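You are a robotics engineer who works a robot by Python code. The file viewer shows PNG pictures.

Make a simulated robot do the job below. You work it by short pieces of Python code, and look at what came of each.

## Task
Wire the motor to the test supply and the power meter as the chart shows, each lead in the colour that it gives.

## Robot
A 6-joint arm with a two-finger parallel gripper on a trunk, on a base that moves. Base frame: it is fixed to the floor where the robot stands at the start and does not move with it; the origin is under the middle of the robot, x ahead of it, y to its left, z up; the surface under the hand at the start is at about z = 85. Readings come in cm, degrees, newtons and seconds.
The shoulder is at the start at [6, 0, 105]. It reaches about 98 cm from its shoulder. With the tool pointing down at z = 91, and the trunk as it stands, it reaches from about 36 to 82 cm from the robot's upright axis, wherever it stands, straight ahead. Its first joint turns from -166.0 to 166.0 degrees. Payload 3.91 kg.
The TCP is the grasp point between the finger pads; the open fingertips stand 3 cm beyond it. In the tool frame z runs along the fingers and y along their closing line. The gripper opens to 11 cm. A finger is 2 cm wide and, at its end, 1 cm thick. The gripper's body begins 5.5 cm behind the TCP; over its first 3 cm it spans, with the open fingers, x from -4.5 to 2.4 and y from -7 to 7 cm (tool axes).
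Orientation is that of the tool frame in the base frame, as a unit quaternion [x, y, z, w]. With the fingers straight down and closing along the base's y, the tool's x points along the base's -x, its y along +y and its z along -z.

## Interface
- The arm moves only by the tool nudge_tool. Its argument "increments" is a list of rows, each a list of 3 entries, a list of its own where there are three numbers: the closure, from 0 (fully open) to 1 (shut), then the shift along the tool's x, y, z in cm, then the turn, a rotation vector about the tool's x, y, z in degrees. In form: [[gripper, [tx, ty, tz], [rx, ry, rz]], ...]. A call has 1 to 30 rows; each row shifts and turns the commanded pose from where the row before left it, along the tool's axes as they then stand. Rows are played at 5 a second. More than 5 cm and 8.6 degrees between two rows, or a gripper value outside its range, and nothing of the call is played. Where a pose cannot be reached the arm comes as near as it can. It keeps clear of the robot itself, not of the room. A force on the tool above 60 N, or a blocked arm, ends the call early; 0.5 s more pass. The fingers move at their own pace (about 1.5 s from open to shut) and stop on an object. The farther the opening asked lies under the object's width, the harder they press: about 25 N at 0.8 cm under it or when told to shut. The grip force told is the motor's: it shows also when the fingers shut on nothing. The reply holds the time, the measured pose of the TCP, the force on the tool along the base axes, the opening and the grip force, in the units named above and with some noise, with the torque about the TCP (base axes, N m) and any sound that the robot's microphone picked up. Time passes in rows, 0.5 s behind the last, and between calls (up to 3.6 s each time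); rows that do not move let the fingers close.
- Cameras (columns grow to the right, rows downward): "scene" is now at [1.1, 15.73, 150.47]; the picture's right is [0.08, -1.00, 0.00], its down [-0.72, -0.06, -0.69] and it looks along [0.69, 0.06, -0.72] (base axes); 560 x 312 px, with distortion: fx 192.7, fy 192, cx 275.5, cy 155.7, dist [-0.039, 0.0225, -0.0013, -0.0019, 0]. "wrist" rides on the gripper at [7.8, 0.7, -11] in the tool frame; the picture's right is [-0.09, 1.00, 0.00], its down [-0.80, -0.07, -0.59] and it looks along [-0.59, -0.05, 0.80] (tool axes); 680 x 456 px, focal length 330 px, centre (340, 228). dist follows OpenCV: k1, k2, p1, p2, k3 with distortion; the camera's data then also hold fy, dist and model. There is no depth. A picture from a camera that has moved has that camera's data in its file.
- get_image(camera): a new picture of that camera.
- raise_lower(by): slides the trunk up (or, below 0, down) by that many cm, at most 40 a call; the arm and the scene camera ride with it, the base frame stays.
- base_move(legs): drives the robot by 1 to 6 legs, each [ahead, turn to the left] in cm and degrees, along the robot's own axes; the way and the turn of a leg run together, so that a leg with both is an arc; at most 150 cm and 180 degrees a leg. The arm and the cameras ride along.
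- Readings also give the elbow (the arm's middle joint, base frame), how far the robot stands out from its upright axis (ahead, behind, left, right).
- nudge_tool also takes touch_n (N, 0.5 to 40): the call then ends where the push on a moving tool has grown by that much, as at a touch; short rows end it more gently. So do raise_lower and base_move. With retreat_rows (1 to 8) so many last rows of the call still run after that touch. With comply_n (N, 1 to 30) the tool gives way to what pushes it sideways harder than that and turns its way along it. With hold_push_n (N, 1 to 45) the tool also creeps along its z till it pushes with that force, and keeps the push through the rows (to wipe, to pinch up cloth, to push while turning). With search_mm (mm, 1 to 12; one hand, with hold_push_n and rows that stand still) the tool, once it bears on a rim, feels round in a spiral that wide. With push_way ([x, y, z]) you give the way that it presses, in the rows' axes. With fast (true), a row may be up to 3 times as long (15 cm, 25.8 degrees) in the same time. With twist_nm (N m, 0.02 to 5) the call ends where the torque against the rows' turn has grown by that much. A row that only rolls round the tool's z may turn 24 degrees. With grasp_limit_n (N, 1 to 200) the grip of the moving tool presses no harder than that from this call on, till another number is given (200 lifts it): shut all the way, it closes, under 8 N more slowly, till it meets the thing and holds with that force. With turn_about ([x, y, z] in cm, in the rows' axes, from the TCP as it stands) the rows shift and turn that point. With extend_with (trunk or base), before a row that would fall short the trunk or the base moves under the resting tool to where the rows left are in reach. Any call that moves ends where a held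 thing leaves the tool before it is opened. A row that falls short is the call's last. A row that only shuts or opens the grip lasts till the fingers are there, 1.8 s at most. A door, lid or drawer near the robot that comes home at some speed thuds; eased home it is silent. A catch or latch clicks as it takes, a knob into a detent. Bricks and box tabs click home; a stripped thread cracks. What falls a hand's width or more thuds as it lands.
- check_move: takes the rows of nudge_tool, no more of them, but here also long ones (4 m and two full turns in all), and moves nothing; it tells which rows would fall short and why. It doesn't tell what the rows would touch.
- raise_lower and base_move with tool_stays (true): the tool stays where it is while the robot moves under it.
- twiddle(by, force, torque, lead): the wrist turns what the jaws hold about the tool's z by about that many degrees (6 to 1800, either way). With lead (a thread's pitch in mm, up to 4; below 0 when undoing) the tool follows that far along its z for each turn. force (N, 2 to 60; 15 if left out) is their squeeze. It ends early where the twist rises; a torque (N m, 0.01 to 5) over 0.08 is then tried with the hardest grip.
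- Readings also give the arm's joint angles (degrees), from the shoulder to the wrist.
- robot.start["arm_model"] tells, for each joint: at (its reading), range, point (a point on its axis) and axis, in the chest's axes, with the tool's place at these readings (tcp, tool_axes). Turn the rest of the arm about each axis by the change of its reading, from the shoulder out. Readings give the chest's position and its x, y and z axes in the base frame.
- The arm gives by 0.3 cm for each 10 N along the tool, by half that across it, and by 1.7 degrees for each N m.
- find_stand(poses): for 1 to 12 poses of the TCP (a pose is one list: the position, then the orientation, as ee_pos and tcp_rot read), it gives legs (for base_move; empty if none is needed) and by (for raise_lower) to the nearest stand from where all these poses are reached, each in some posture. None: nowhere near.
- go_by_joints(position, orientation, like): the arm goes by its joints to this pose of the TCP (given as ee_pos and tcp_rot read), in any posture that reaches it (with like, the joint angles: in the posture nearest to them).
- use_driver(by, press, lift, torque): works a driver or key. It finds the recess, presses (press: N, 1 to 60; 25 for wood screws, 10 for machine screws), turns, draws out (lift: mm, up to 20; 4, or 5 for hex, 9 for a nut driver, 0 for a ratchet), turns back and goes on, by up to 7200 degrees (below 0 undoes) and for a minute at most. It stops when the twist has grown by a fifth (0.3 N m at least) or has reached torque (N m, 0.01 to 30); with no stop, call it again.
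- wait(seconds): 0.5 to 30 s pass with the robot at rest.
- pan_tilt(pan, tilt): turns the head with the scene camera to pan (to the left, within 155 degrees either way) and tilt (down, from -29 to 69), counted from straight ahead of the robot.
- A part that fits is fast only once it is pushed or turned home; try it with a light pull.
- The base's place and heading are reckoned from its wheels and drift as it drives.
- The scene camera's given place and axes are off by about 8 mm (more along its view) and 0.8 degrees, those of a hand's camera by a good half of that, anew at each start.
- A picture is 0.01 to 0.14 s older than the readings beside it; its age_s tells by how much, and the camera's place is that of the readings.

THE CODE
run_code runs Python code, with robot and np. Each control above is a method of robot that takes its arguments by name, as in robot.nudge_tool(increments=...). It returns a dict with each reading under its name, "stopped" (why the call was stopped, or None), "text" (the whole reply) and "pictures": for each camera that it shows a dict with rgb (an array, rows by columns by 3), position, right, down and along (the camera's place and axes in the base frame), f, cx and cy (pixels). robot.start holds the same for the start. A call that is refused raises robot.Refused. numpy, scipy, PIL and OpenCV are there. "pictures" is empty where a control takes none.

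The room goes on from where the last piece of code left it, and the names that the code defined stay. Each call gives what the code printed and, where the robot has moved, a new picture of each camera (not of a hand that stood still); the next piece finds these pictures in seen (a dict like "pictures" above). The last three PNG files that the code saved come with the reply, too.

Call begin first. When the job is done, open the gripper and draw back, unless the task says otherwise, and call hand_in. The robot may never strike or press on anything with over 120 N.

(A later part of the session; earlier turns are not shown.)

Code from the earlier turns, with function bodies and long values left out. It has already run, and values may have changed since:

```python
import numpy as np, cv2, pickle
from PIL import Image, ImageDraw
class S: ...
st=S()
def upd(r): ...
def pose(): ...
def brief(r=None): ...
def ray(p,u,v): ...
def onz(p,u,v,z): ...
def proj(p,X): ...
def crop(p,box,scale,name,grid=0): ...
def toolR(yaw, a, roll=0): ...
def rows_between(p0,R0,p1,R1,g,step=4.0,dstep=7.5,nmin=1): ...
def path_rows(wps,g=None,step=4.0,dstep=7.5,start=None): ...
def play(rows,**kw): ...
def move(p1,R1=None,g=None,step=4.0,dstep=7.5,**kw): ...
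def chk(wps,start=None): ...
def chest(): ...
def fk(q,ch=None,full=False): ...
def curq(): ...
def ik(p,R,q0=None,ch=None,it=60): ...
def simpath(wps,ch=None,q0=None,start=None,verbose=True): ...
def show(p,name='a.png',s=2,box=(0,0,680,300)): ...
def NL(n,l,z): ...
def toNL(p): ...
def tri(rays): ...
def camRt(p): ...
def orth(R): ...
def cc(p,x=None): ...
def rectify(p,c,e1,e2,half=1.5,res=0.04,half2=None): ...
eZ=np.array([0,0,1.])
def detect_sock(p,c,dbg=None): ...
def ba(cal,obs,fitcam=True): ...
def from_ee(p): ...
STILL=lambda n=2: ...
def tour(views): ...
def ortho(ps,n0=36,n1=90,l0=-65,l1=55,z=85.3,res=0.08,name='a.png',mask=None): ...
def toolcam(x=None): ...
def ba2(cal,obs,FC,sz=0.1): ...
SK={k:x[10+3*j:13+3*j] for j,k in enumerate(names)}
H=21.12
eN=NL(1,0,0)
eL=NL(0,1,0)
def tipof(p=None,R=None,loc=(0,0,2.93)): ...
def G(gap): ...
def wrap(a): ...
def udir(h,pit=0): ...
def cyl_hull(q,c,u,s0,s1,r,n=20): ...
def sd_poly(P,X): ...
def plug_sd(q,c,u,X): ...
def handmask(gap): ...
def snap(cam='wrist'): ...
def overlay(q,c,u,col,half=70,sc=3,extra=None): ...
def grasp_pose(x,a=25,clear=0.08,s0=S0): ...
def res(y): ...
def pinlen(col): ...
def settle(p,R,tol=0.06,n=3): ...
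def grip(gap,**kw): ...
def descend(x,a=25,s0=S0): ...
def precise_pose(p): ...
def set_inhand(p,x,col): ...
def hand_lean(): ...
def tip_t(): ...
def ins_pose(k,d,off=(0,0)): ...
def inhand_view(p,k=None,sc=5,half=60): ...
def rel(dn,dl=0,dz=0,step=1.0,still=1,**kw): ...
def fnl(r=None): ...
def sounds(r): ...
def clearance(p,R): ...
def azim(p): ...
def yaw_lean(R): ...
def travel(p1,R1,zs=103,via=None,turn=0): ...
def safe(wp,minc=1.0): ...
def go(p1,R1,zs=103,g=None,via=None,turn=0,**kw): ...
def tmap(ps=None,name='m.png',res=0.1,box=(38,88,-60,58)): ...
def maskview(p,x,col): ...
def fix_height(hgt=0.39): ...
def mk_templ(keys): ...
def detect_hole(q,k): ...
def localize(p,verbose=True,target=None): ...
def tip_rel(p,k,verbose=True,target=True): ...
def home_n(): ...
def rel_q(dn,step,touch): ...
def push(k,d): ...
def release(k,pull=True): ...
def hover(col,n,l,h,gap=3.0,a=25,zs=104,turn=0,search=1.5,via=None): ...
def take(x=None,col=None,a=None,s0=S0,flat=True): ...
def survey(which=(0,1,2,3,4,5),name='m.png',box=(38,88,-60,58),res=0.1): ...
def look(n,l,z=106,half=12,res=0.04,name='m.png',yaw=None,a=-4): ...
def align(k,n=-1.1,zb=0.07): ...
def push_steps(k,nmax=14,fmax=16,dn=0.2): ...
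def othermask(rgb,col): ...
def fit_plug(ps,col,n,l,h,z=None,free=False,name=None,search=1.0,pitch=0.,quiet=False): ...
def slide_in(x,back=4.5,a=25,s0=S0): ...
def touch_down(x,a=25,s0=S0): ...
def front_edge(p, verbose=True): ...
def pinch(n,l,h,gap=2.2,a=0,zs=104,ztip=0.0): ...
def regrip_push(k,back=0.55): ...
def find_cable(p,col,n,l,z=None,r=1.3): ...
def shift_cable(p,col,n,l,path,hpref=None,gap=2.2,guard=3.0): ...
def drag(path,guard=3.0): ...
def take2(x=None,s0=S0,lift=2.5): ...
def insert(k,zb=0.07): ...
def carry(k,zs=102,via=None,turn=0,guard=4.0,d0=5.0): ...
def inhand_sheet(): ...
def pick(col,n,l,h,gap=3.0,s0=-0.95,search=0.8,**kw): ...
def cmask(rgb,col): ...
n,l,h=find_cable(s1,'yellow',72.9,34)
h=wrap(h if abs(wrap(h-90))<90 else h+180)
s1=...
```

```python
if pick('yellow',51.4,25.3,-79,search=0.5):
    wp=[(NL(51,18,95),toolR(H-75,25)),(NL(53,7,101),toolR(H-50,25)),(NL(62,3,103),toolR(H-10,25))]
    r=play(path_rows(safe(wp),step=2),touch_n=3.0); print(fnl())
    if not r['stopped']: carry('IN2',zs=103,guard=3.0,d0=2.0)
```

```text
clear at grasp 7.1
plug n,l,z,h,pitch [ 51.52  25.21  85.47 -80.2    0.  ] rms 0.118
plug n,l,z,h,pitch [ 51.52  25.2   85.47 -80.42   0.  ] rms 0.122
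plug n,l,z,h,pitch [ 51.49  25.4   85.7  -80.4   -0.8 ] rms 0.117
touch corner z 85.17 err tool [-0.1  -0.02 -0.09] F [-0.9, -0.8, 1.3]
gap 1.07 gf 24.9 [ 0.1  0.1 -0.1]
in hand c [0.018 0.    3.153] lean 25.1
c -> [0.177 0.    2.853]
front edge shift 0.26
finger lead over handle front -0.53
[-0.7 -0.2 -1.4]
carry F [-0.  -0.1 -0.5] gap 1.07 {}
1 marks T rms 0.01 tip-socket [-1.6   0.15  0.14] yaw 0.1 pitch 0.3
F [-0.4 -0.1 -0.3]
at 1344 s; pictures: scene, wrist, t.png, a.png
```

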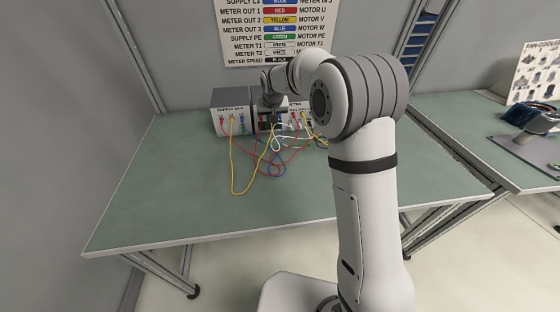

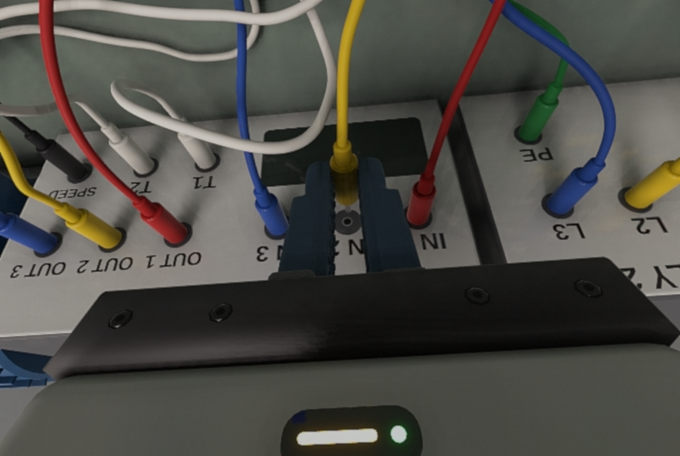

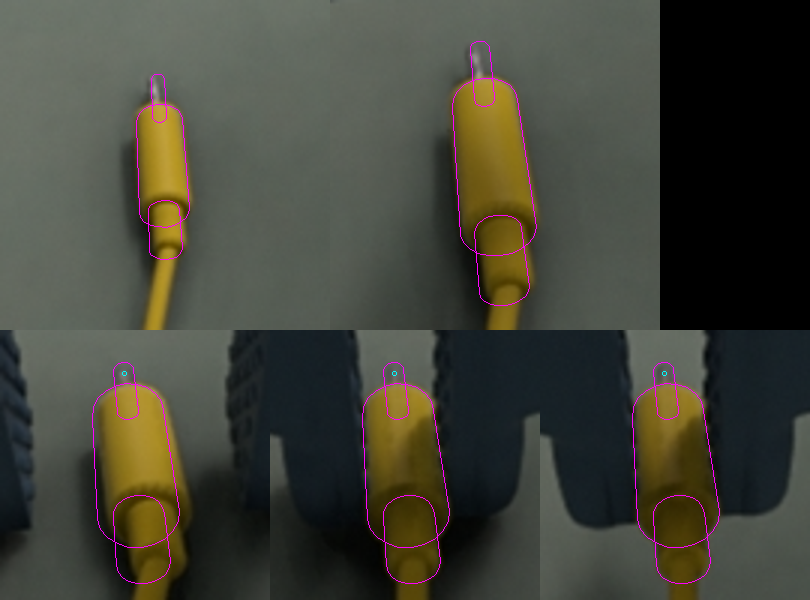

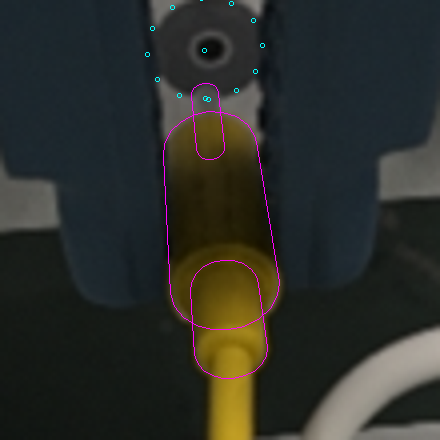

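```python
COL=dict(L1='red',L2='yellow',L3='blue',IN1='red',IN2='yellow',IN3='blue',OUT1='red',OUT2='yellow',OUT3='blue',U='red',V='yellow',W='blue',SPE='green',MPE='green',mT1='white',mT2='white',MT1='white',MT2='white',SPEED='black',ENC='black')
if insert('IN2',0.08):
    fin=[]
    for l in (20,4,-10,-22,-33):
        go(NL(80,l,104.5),toolR(H,14),zs=105,g=0.0); fin.append(snap())
    ims=[p['rgb'][20:240,130:560][::-1,::-1] for p in fin]; ims.append(np.zeros_like(ims[0]))
    o=np.vstack([np.hstack(ims[i:i+2]) for i in (0,2,4)]); Image.fromarray(o).resize((int(o.shape[1]*1.7),int(o.shape[0]*1.7)),Image.BICUBIC).save('m.png')
```

```text
aligned [-1.14  0.09  0.06]
-0.02:-1 0.05:-3 0.13:-4 0.31:-2 0.60:-6 0.58:-9 0.85:-9*snap 0.93:-8 1.08:-10 1.03:-18 | end [ 1.03 -0.13  0.07] [-17.8  -0.4   2.8]
 pull [1.14 0.02 0.17] [ 1.9 -2.4  0.9]
 rest [-1.8 -4.3  0.9]
at 1371 s; pictures: scene, wrist, a.png, m.png
```

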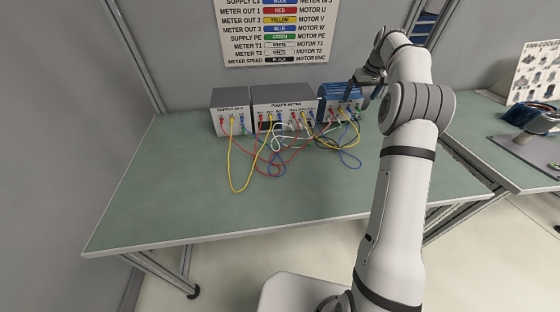

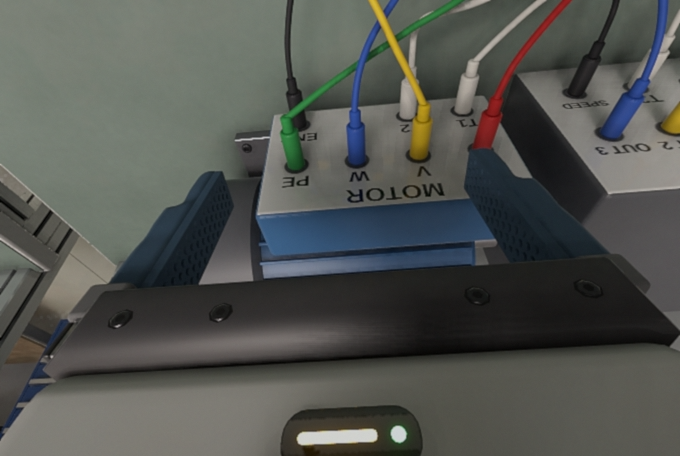

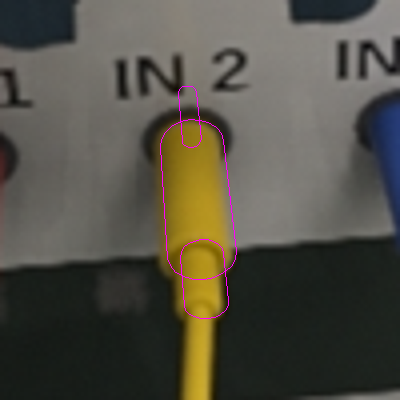

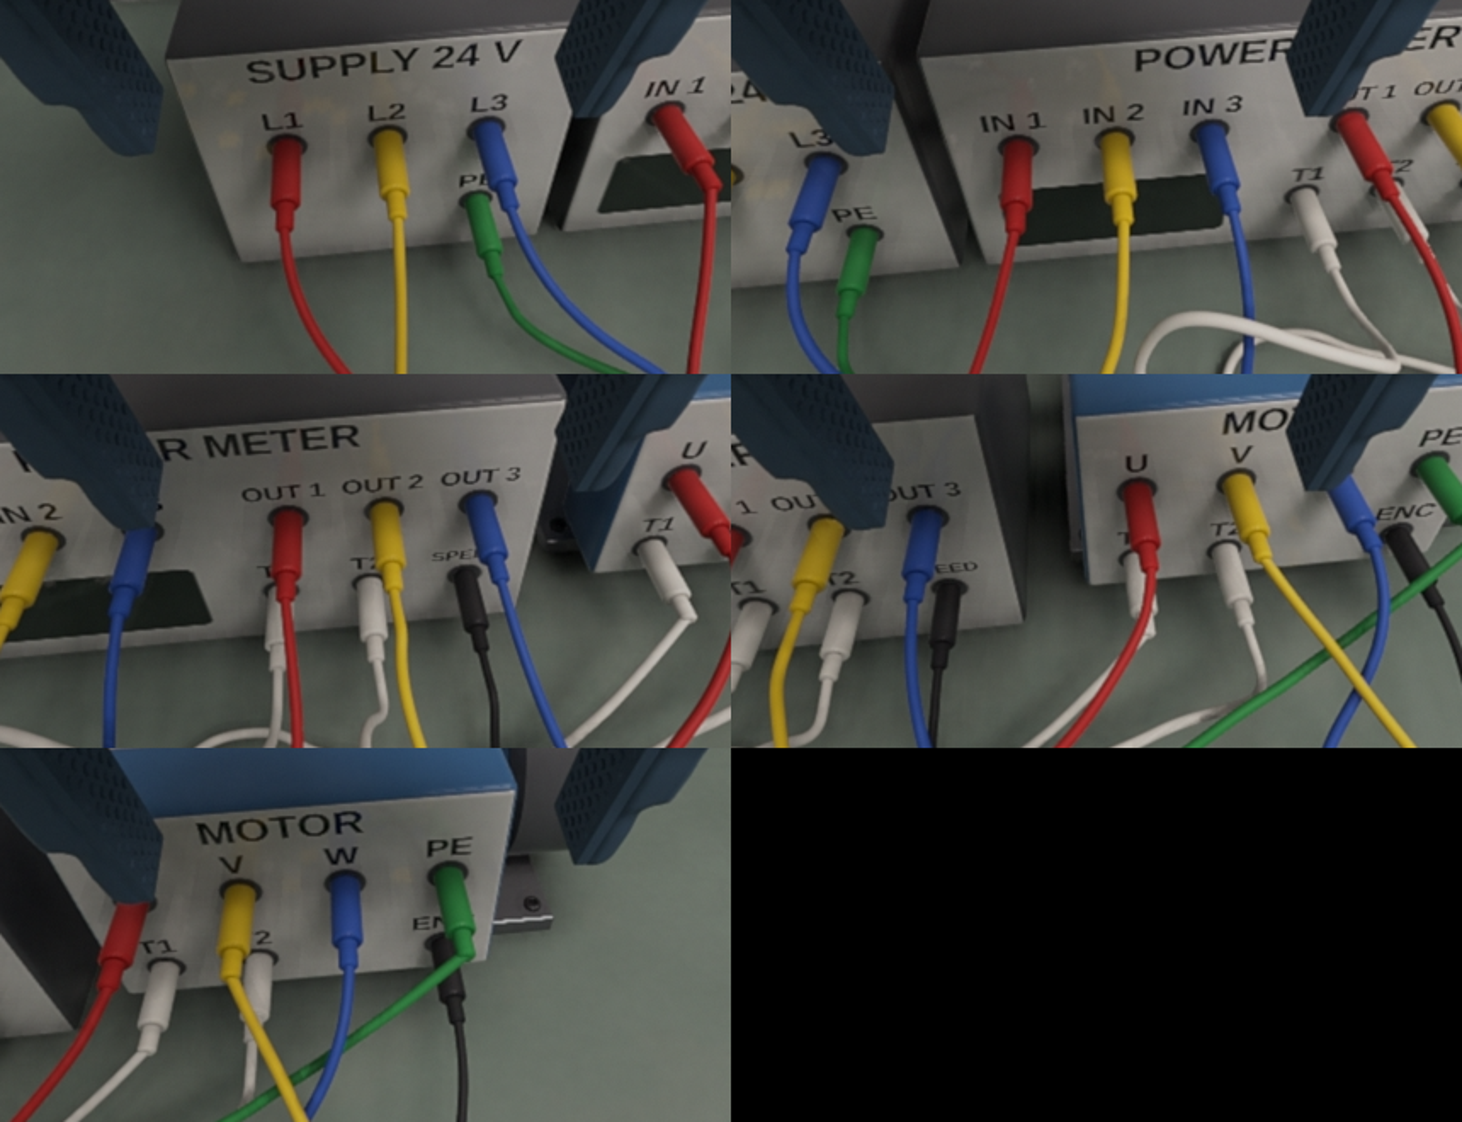

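```python
fin2=[]
for l in (-29,-14,-1,14):
    go(NL(81,l,105),toolR(H,8),zs=105,g=0.0); fin2.append(snap())
tiles=[]
for k in ['L1','L2','L3','IN1','IN2','IN3','OUT1','OUT2','OUT3','U','V','W','SPE','MPE','mT1','MT1','mT2','MT2','SPEED','ENC']:
    best=None
    for p in fin2+fin:
        q=cc(p); uv=proj(q,[SK[k]+0.8*eZ,SK[k]-3*eN,SK[k]+eL,SK[k]-eL]); hm=handmask(11.0)
        if not all(25<a<655 and 25<b<270 and hm[int(b),int(a)] for a,b in uv): continue
        off=abs(toNL(q['position']-SK[k])[1]); low=SK[k][2]<92; sc=abs(off-(9 if low else 0))
        if best is None or sc<best[0]: best=(sc,q)
    u,v=proj(best[1],SK[k]-1.2*eN)[0]; im=Image.fromarray(best[1]['rgb']).crop((int(u)-30,int(v)-36,int(u)+30,int(v)+36)).rotate(180).resize((210,252),Image.BICUBIC); ImageDraw.Draw(im).text((3,238),k,fill=(255,0,255)); tiles.append(np.array(im))
tiles.append(np.zeros_like(tiles[0])); Image.fromarray(np.vstack([np.hstack(tiles[i:i+7]) for i in (0,7,14)])).save('a.png')
go(NL(60,-6,116),toolR(H,2),zs=110,g=0.0); upd(robot.wait(seconds=5)); pf=snap(); show(pf,'m.png',2.2,(0,0,680,290))
```

```text
at 1384 s; pictures: scene, wrist, a.png, m.png
```

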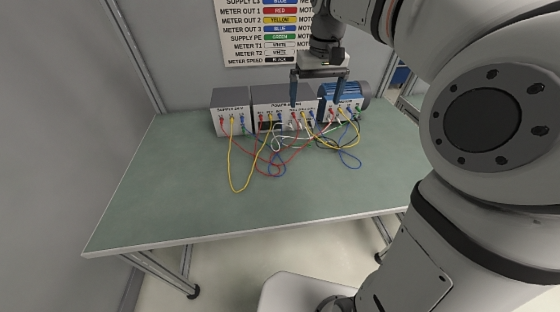

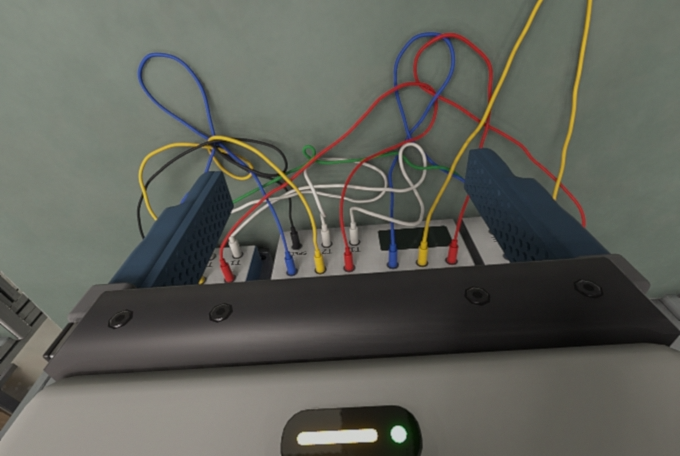

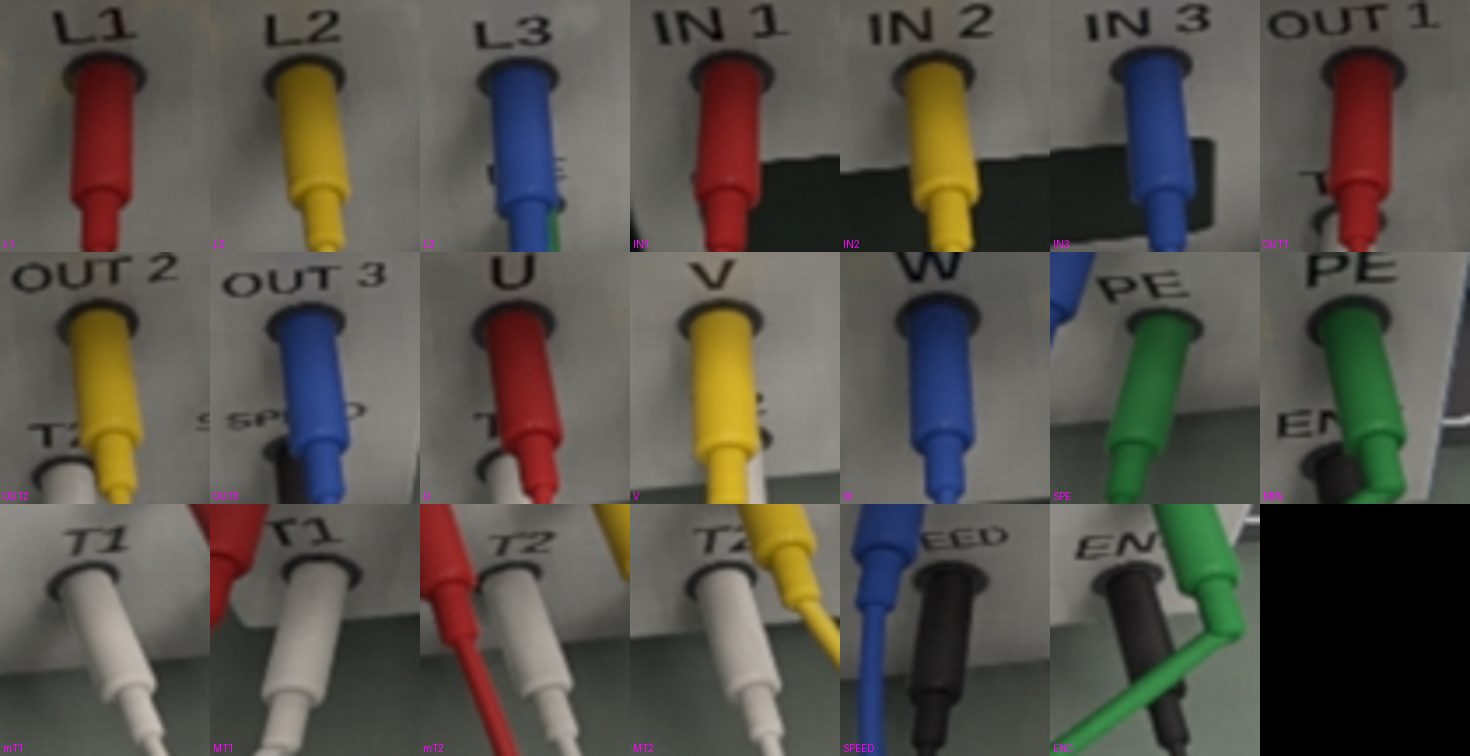

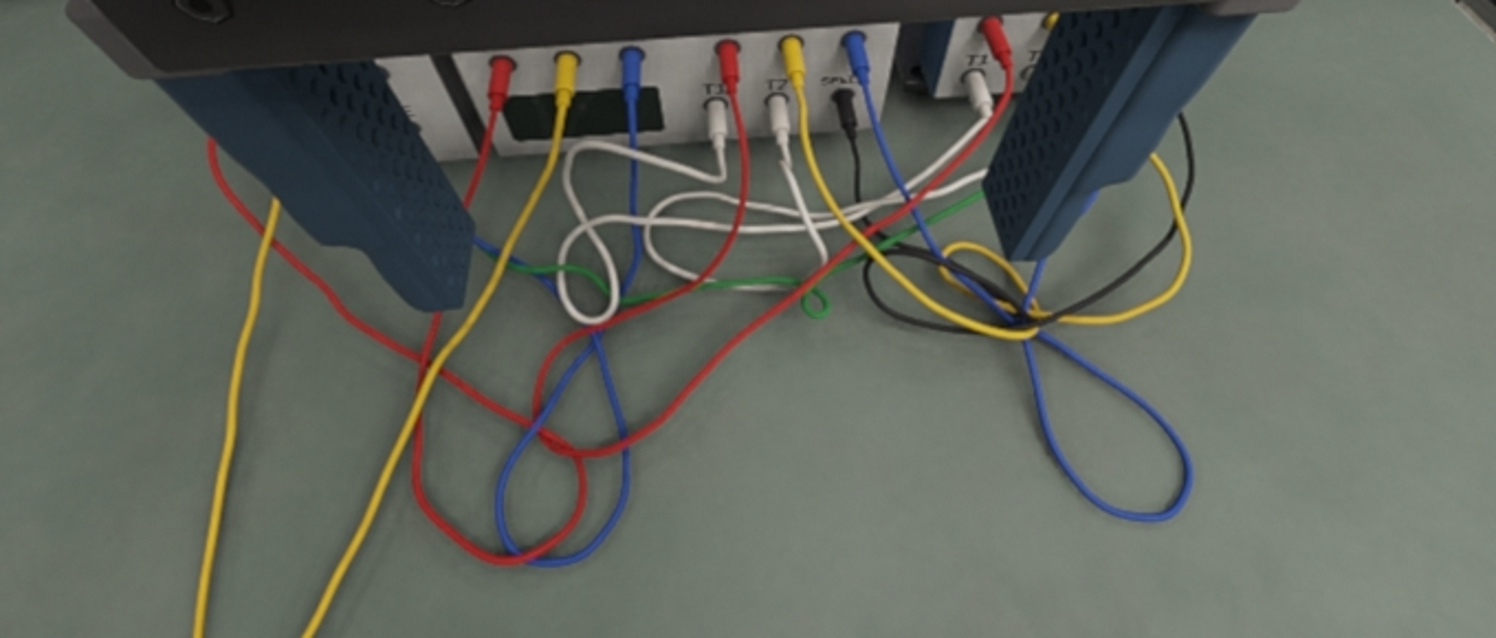

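```python
go(NL(48,-20,120),toolR(H,10),zs=116,g=0.0); upd(robot.wait(seconds=3)); brief(); p=snap('scene'); crop(p,(195,70,385,205),6,'a.png')
```

```text
t 1388.9 pos [51.83, -1.3, 119.96] q [-0.181, 0.98, 0.013, 0.085] F [-1.5, 0.0, 0.4] M [-0.01, -0.04, -0.02] gap 11.0 gf 0.1 stop None J [4.3, -9.9, 0.0, 97.9, 4.0, 82.9, -25.5]
at 1389 s; pictures: scene, wrist, a.png
```

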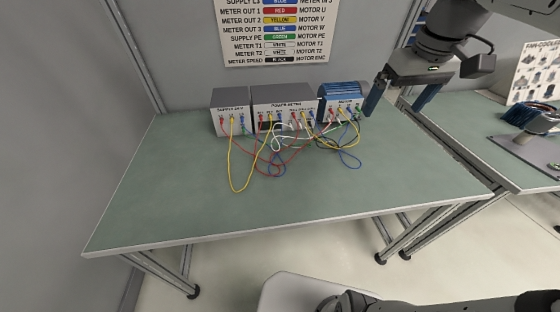

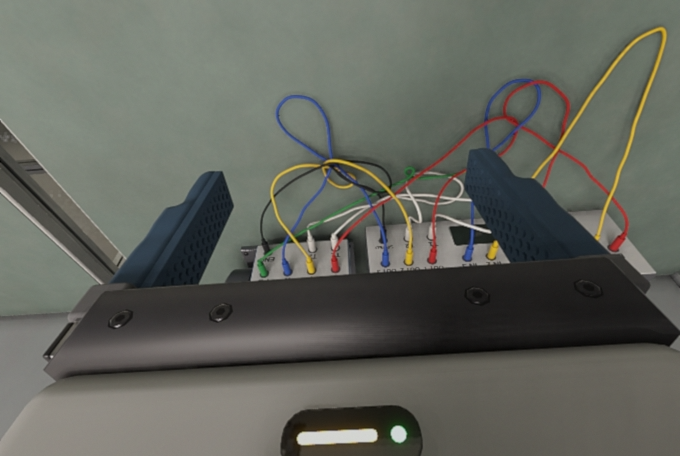

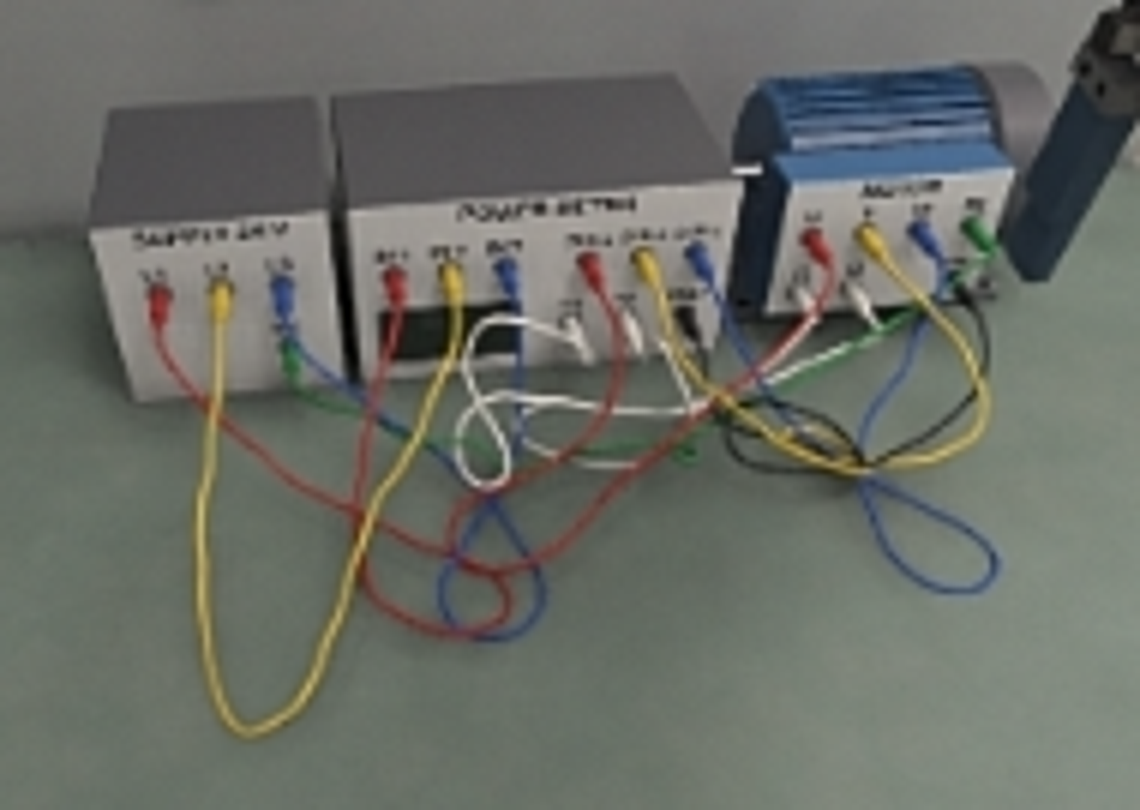

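Request:
hand_in()

```text
Handed in.
```

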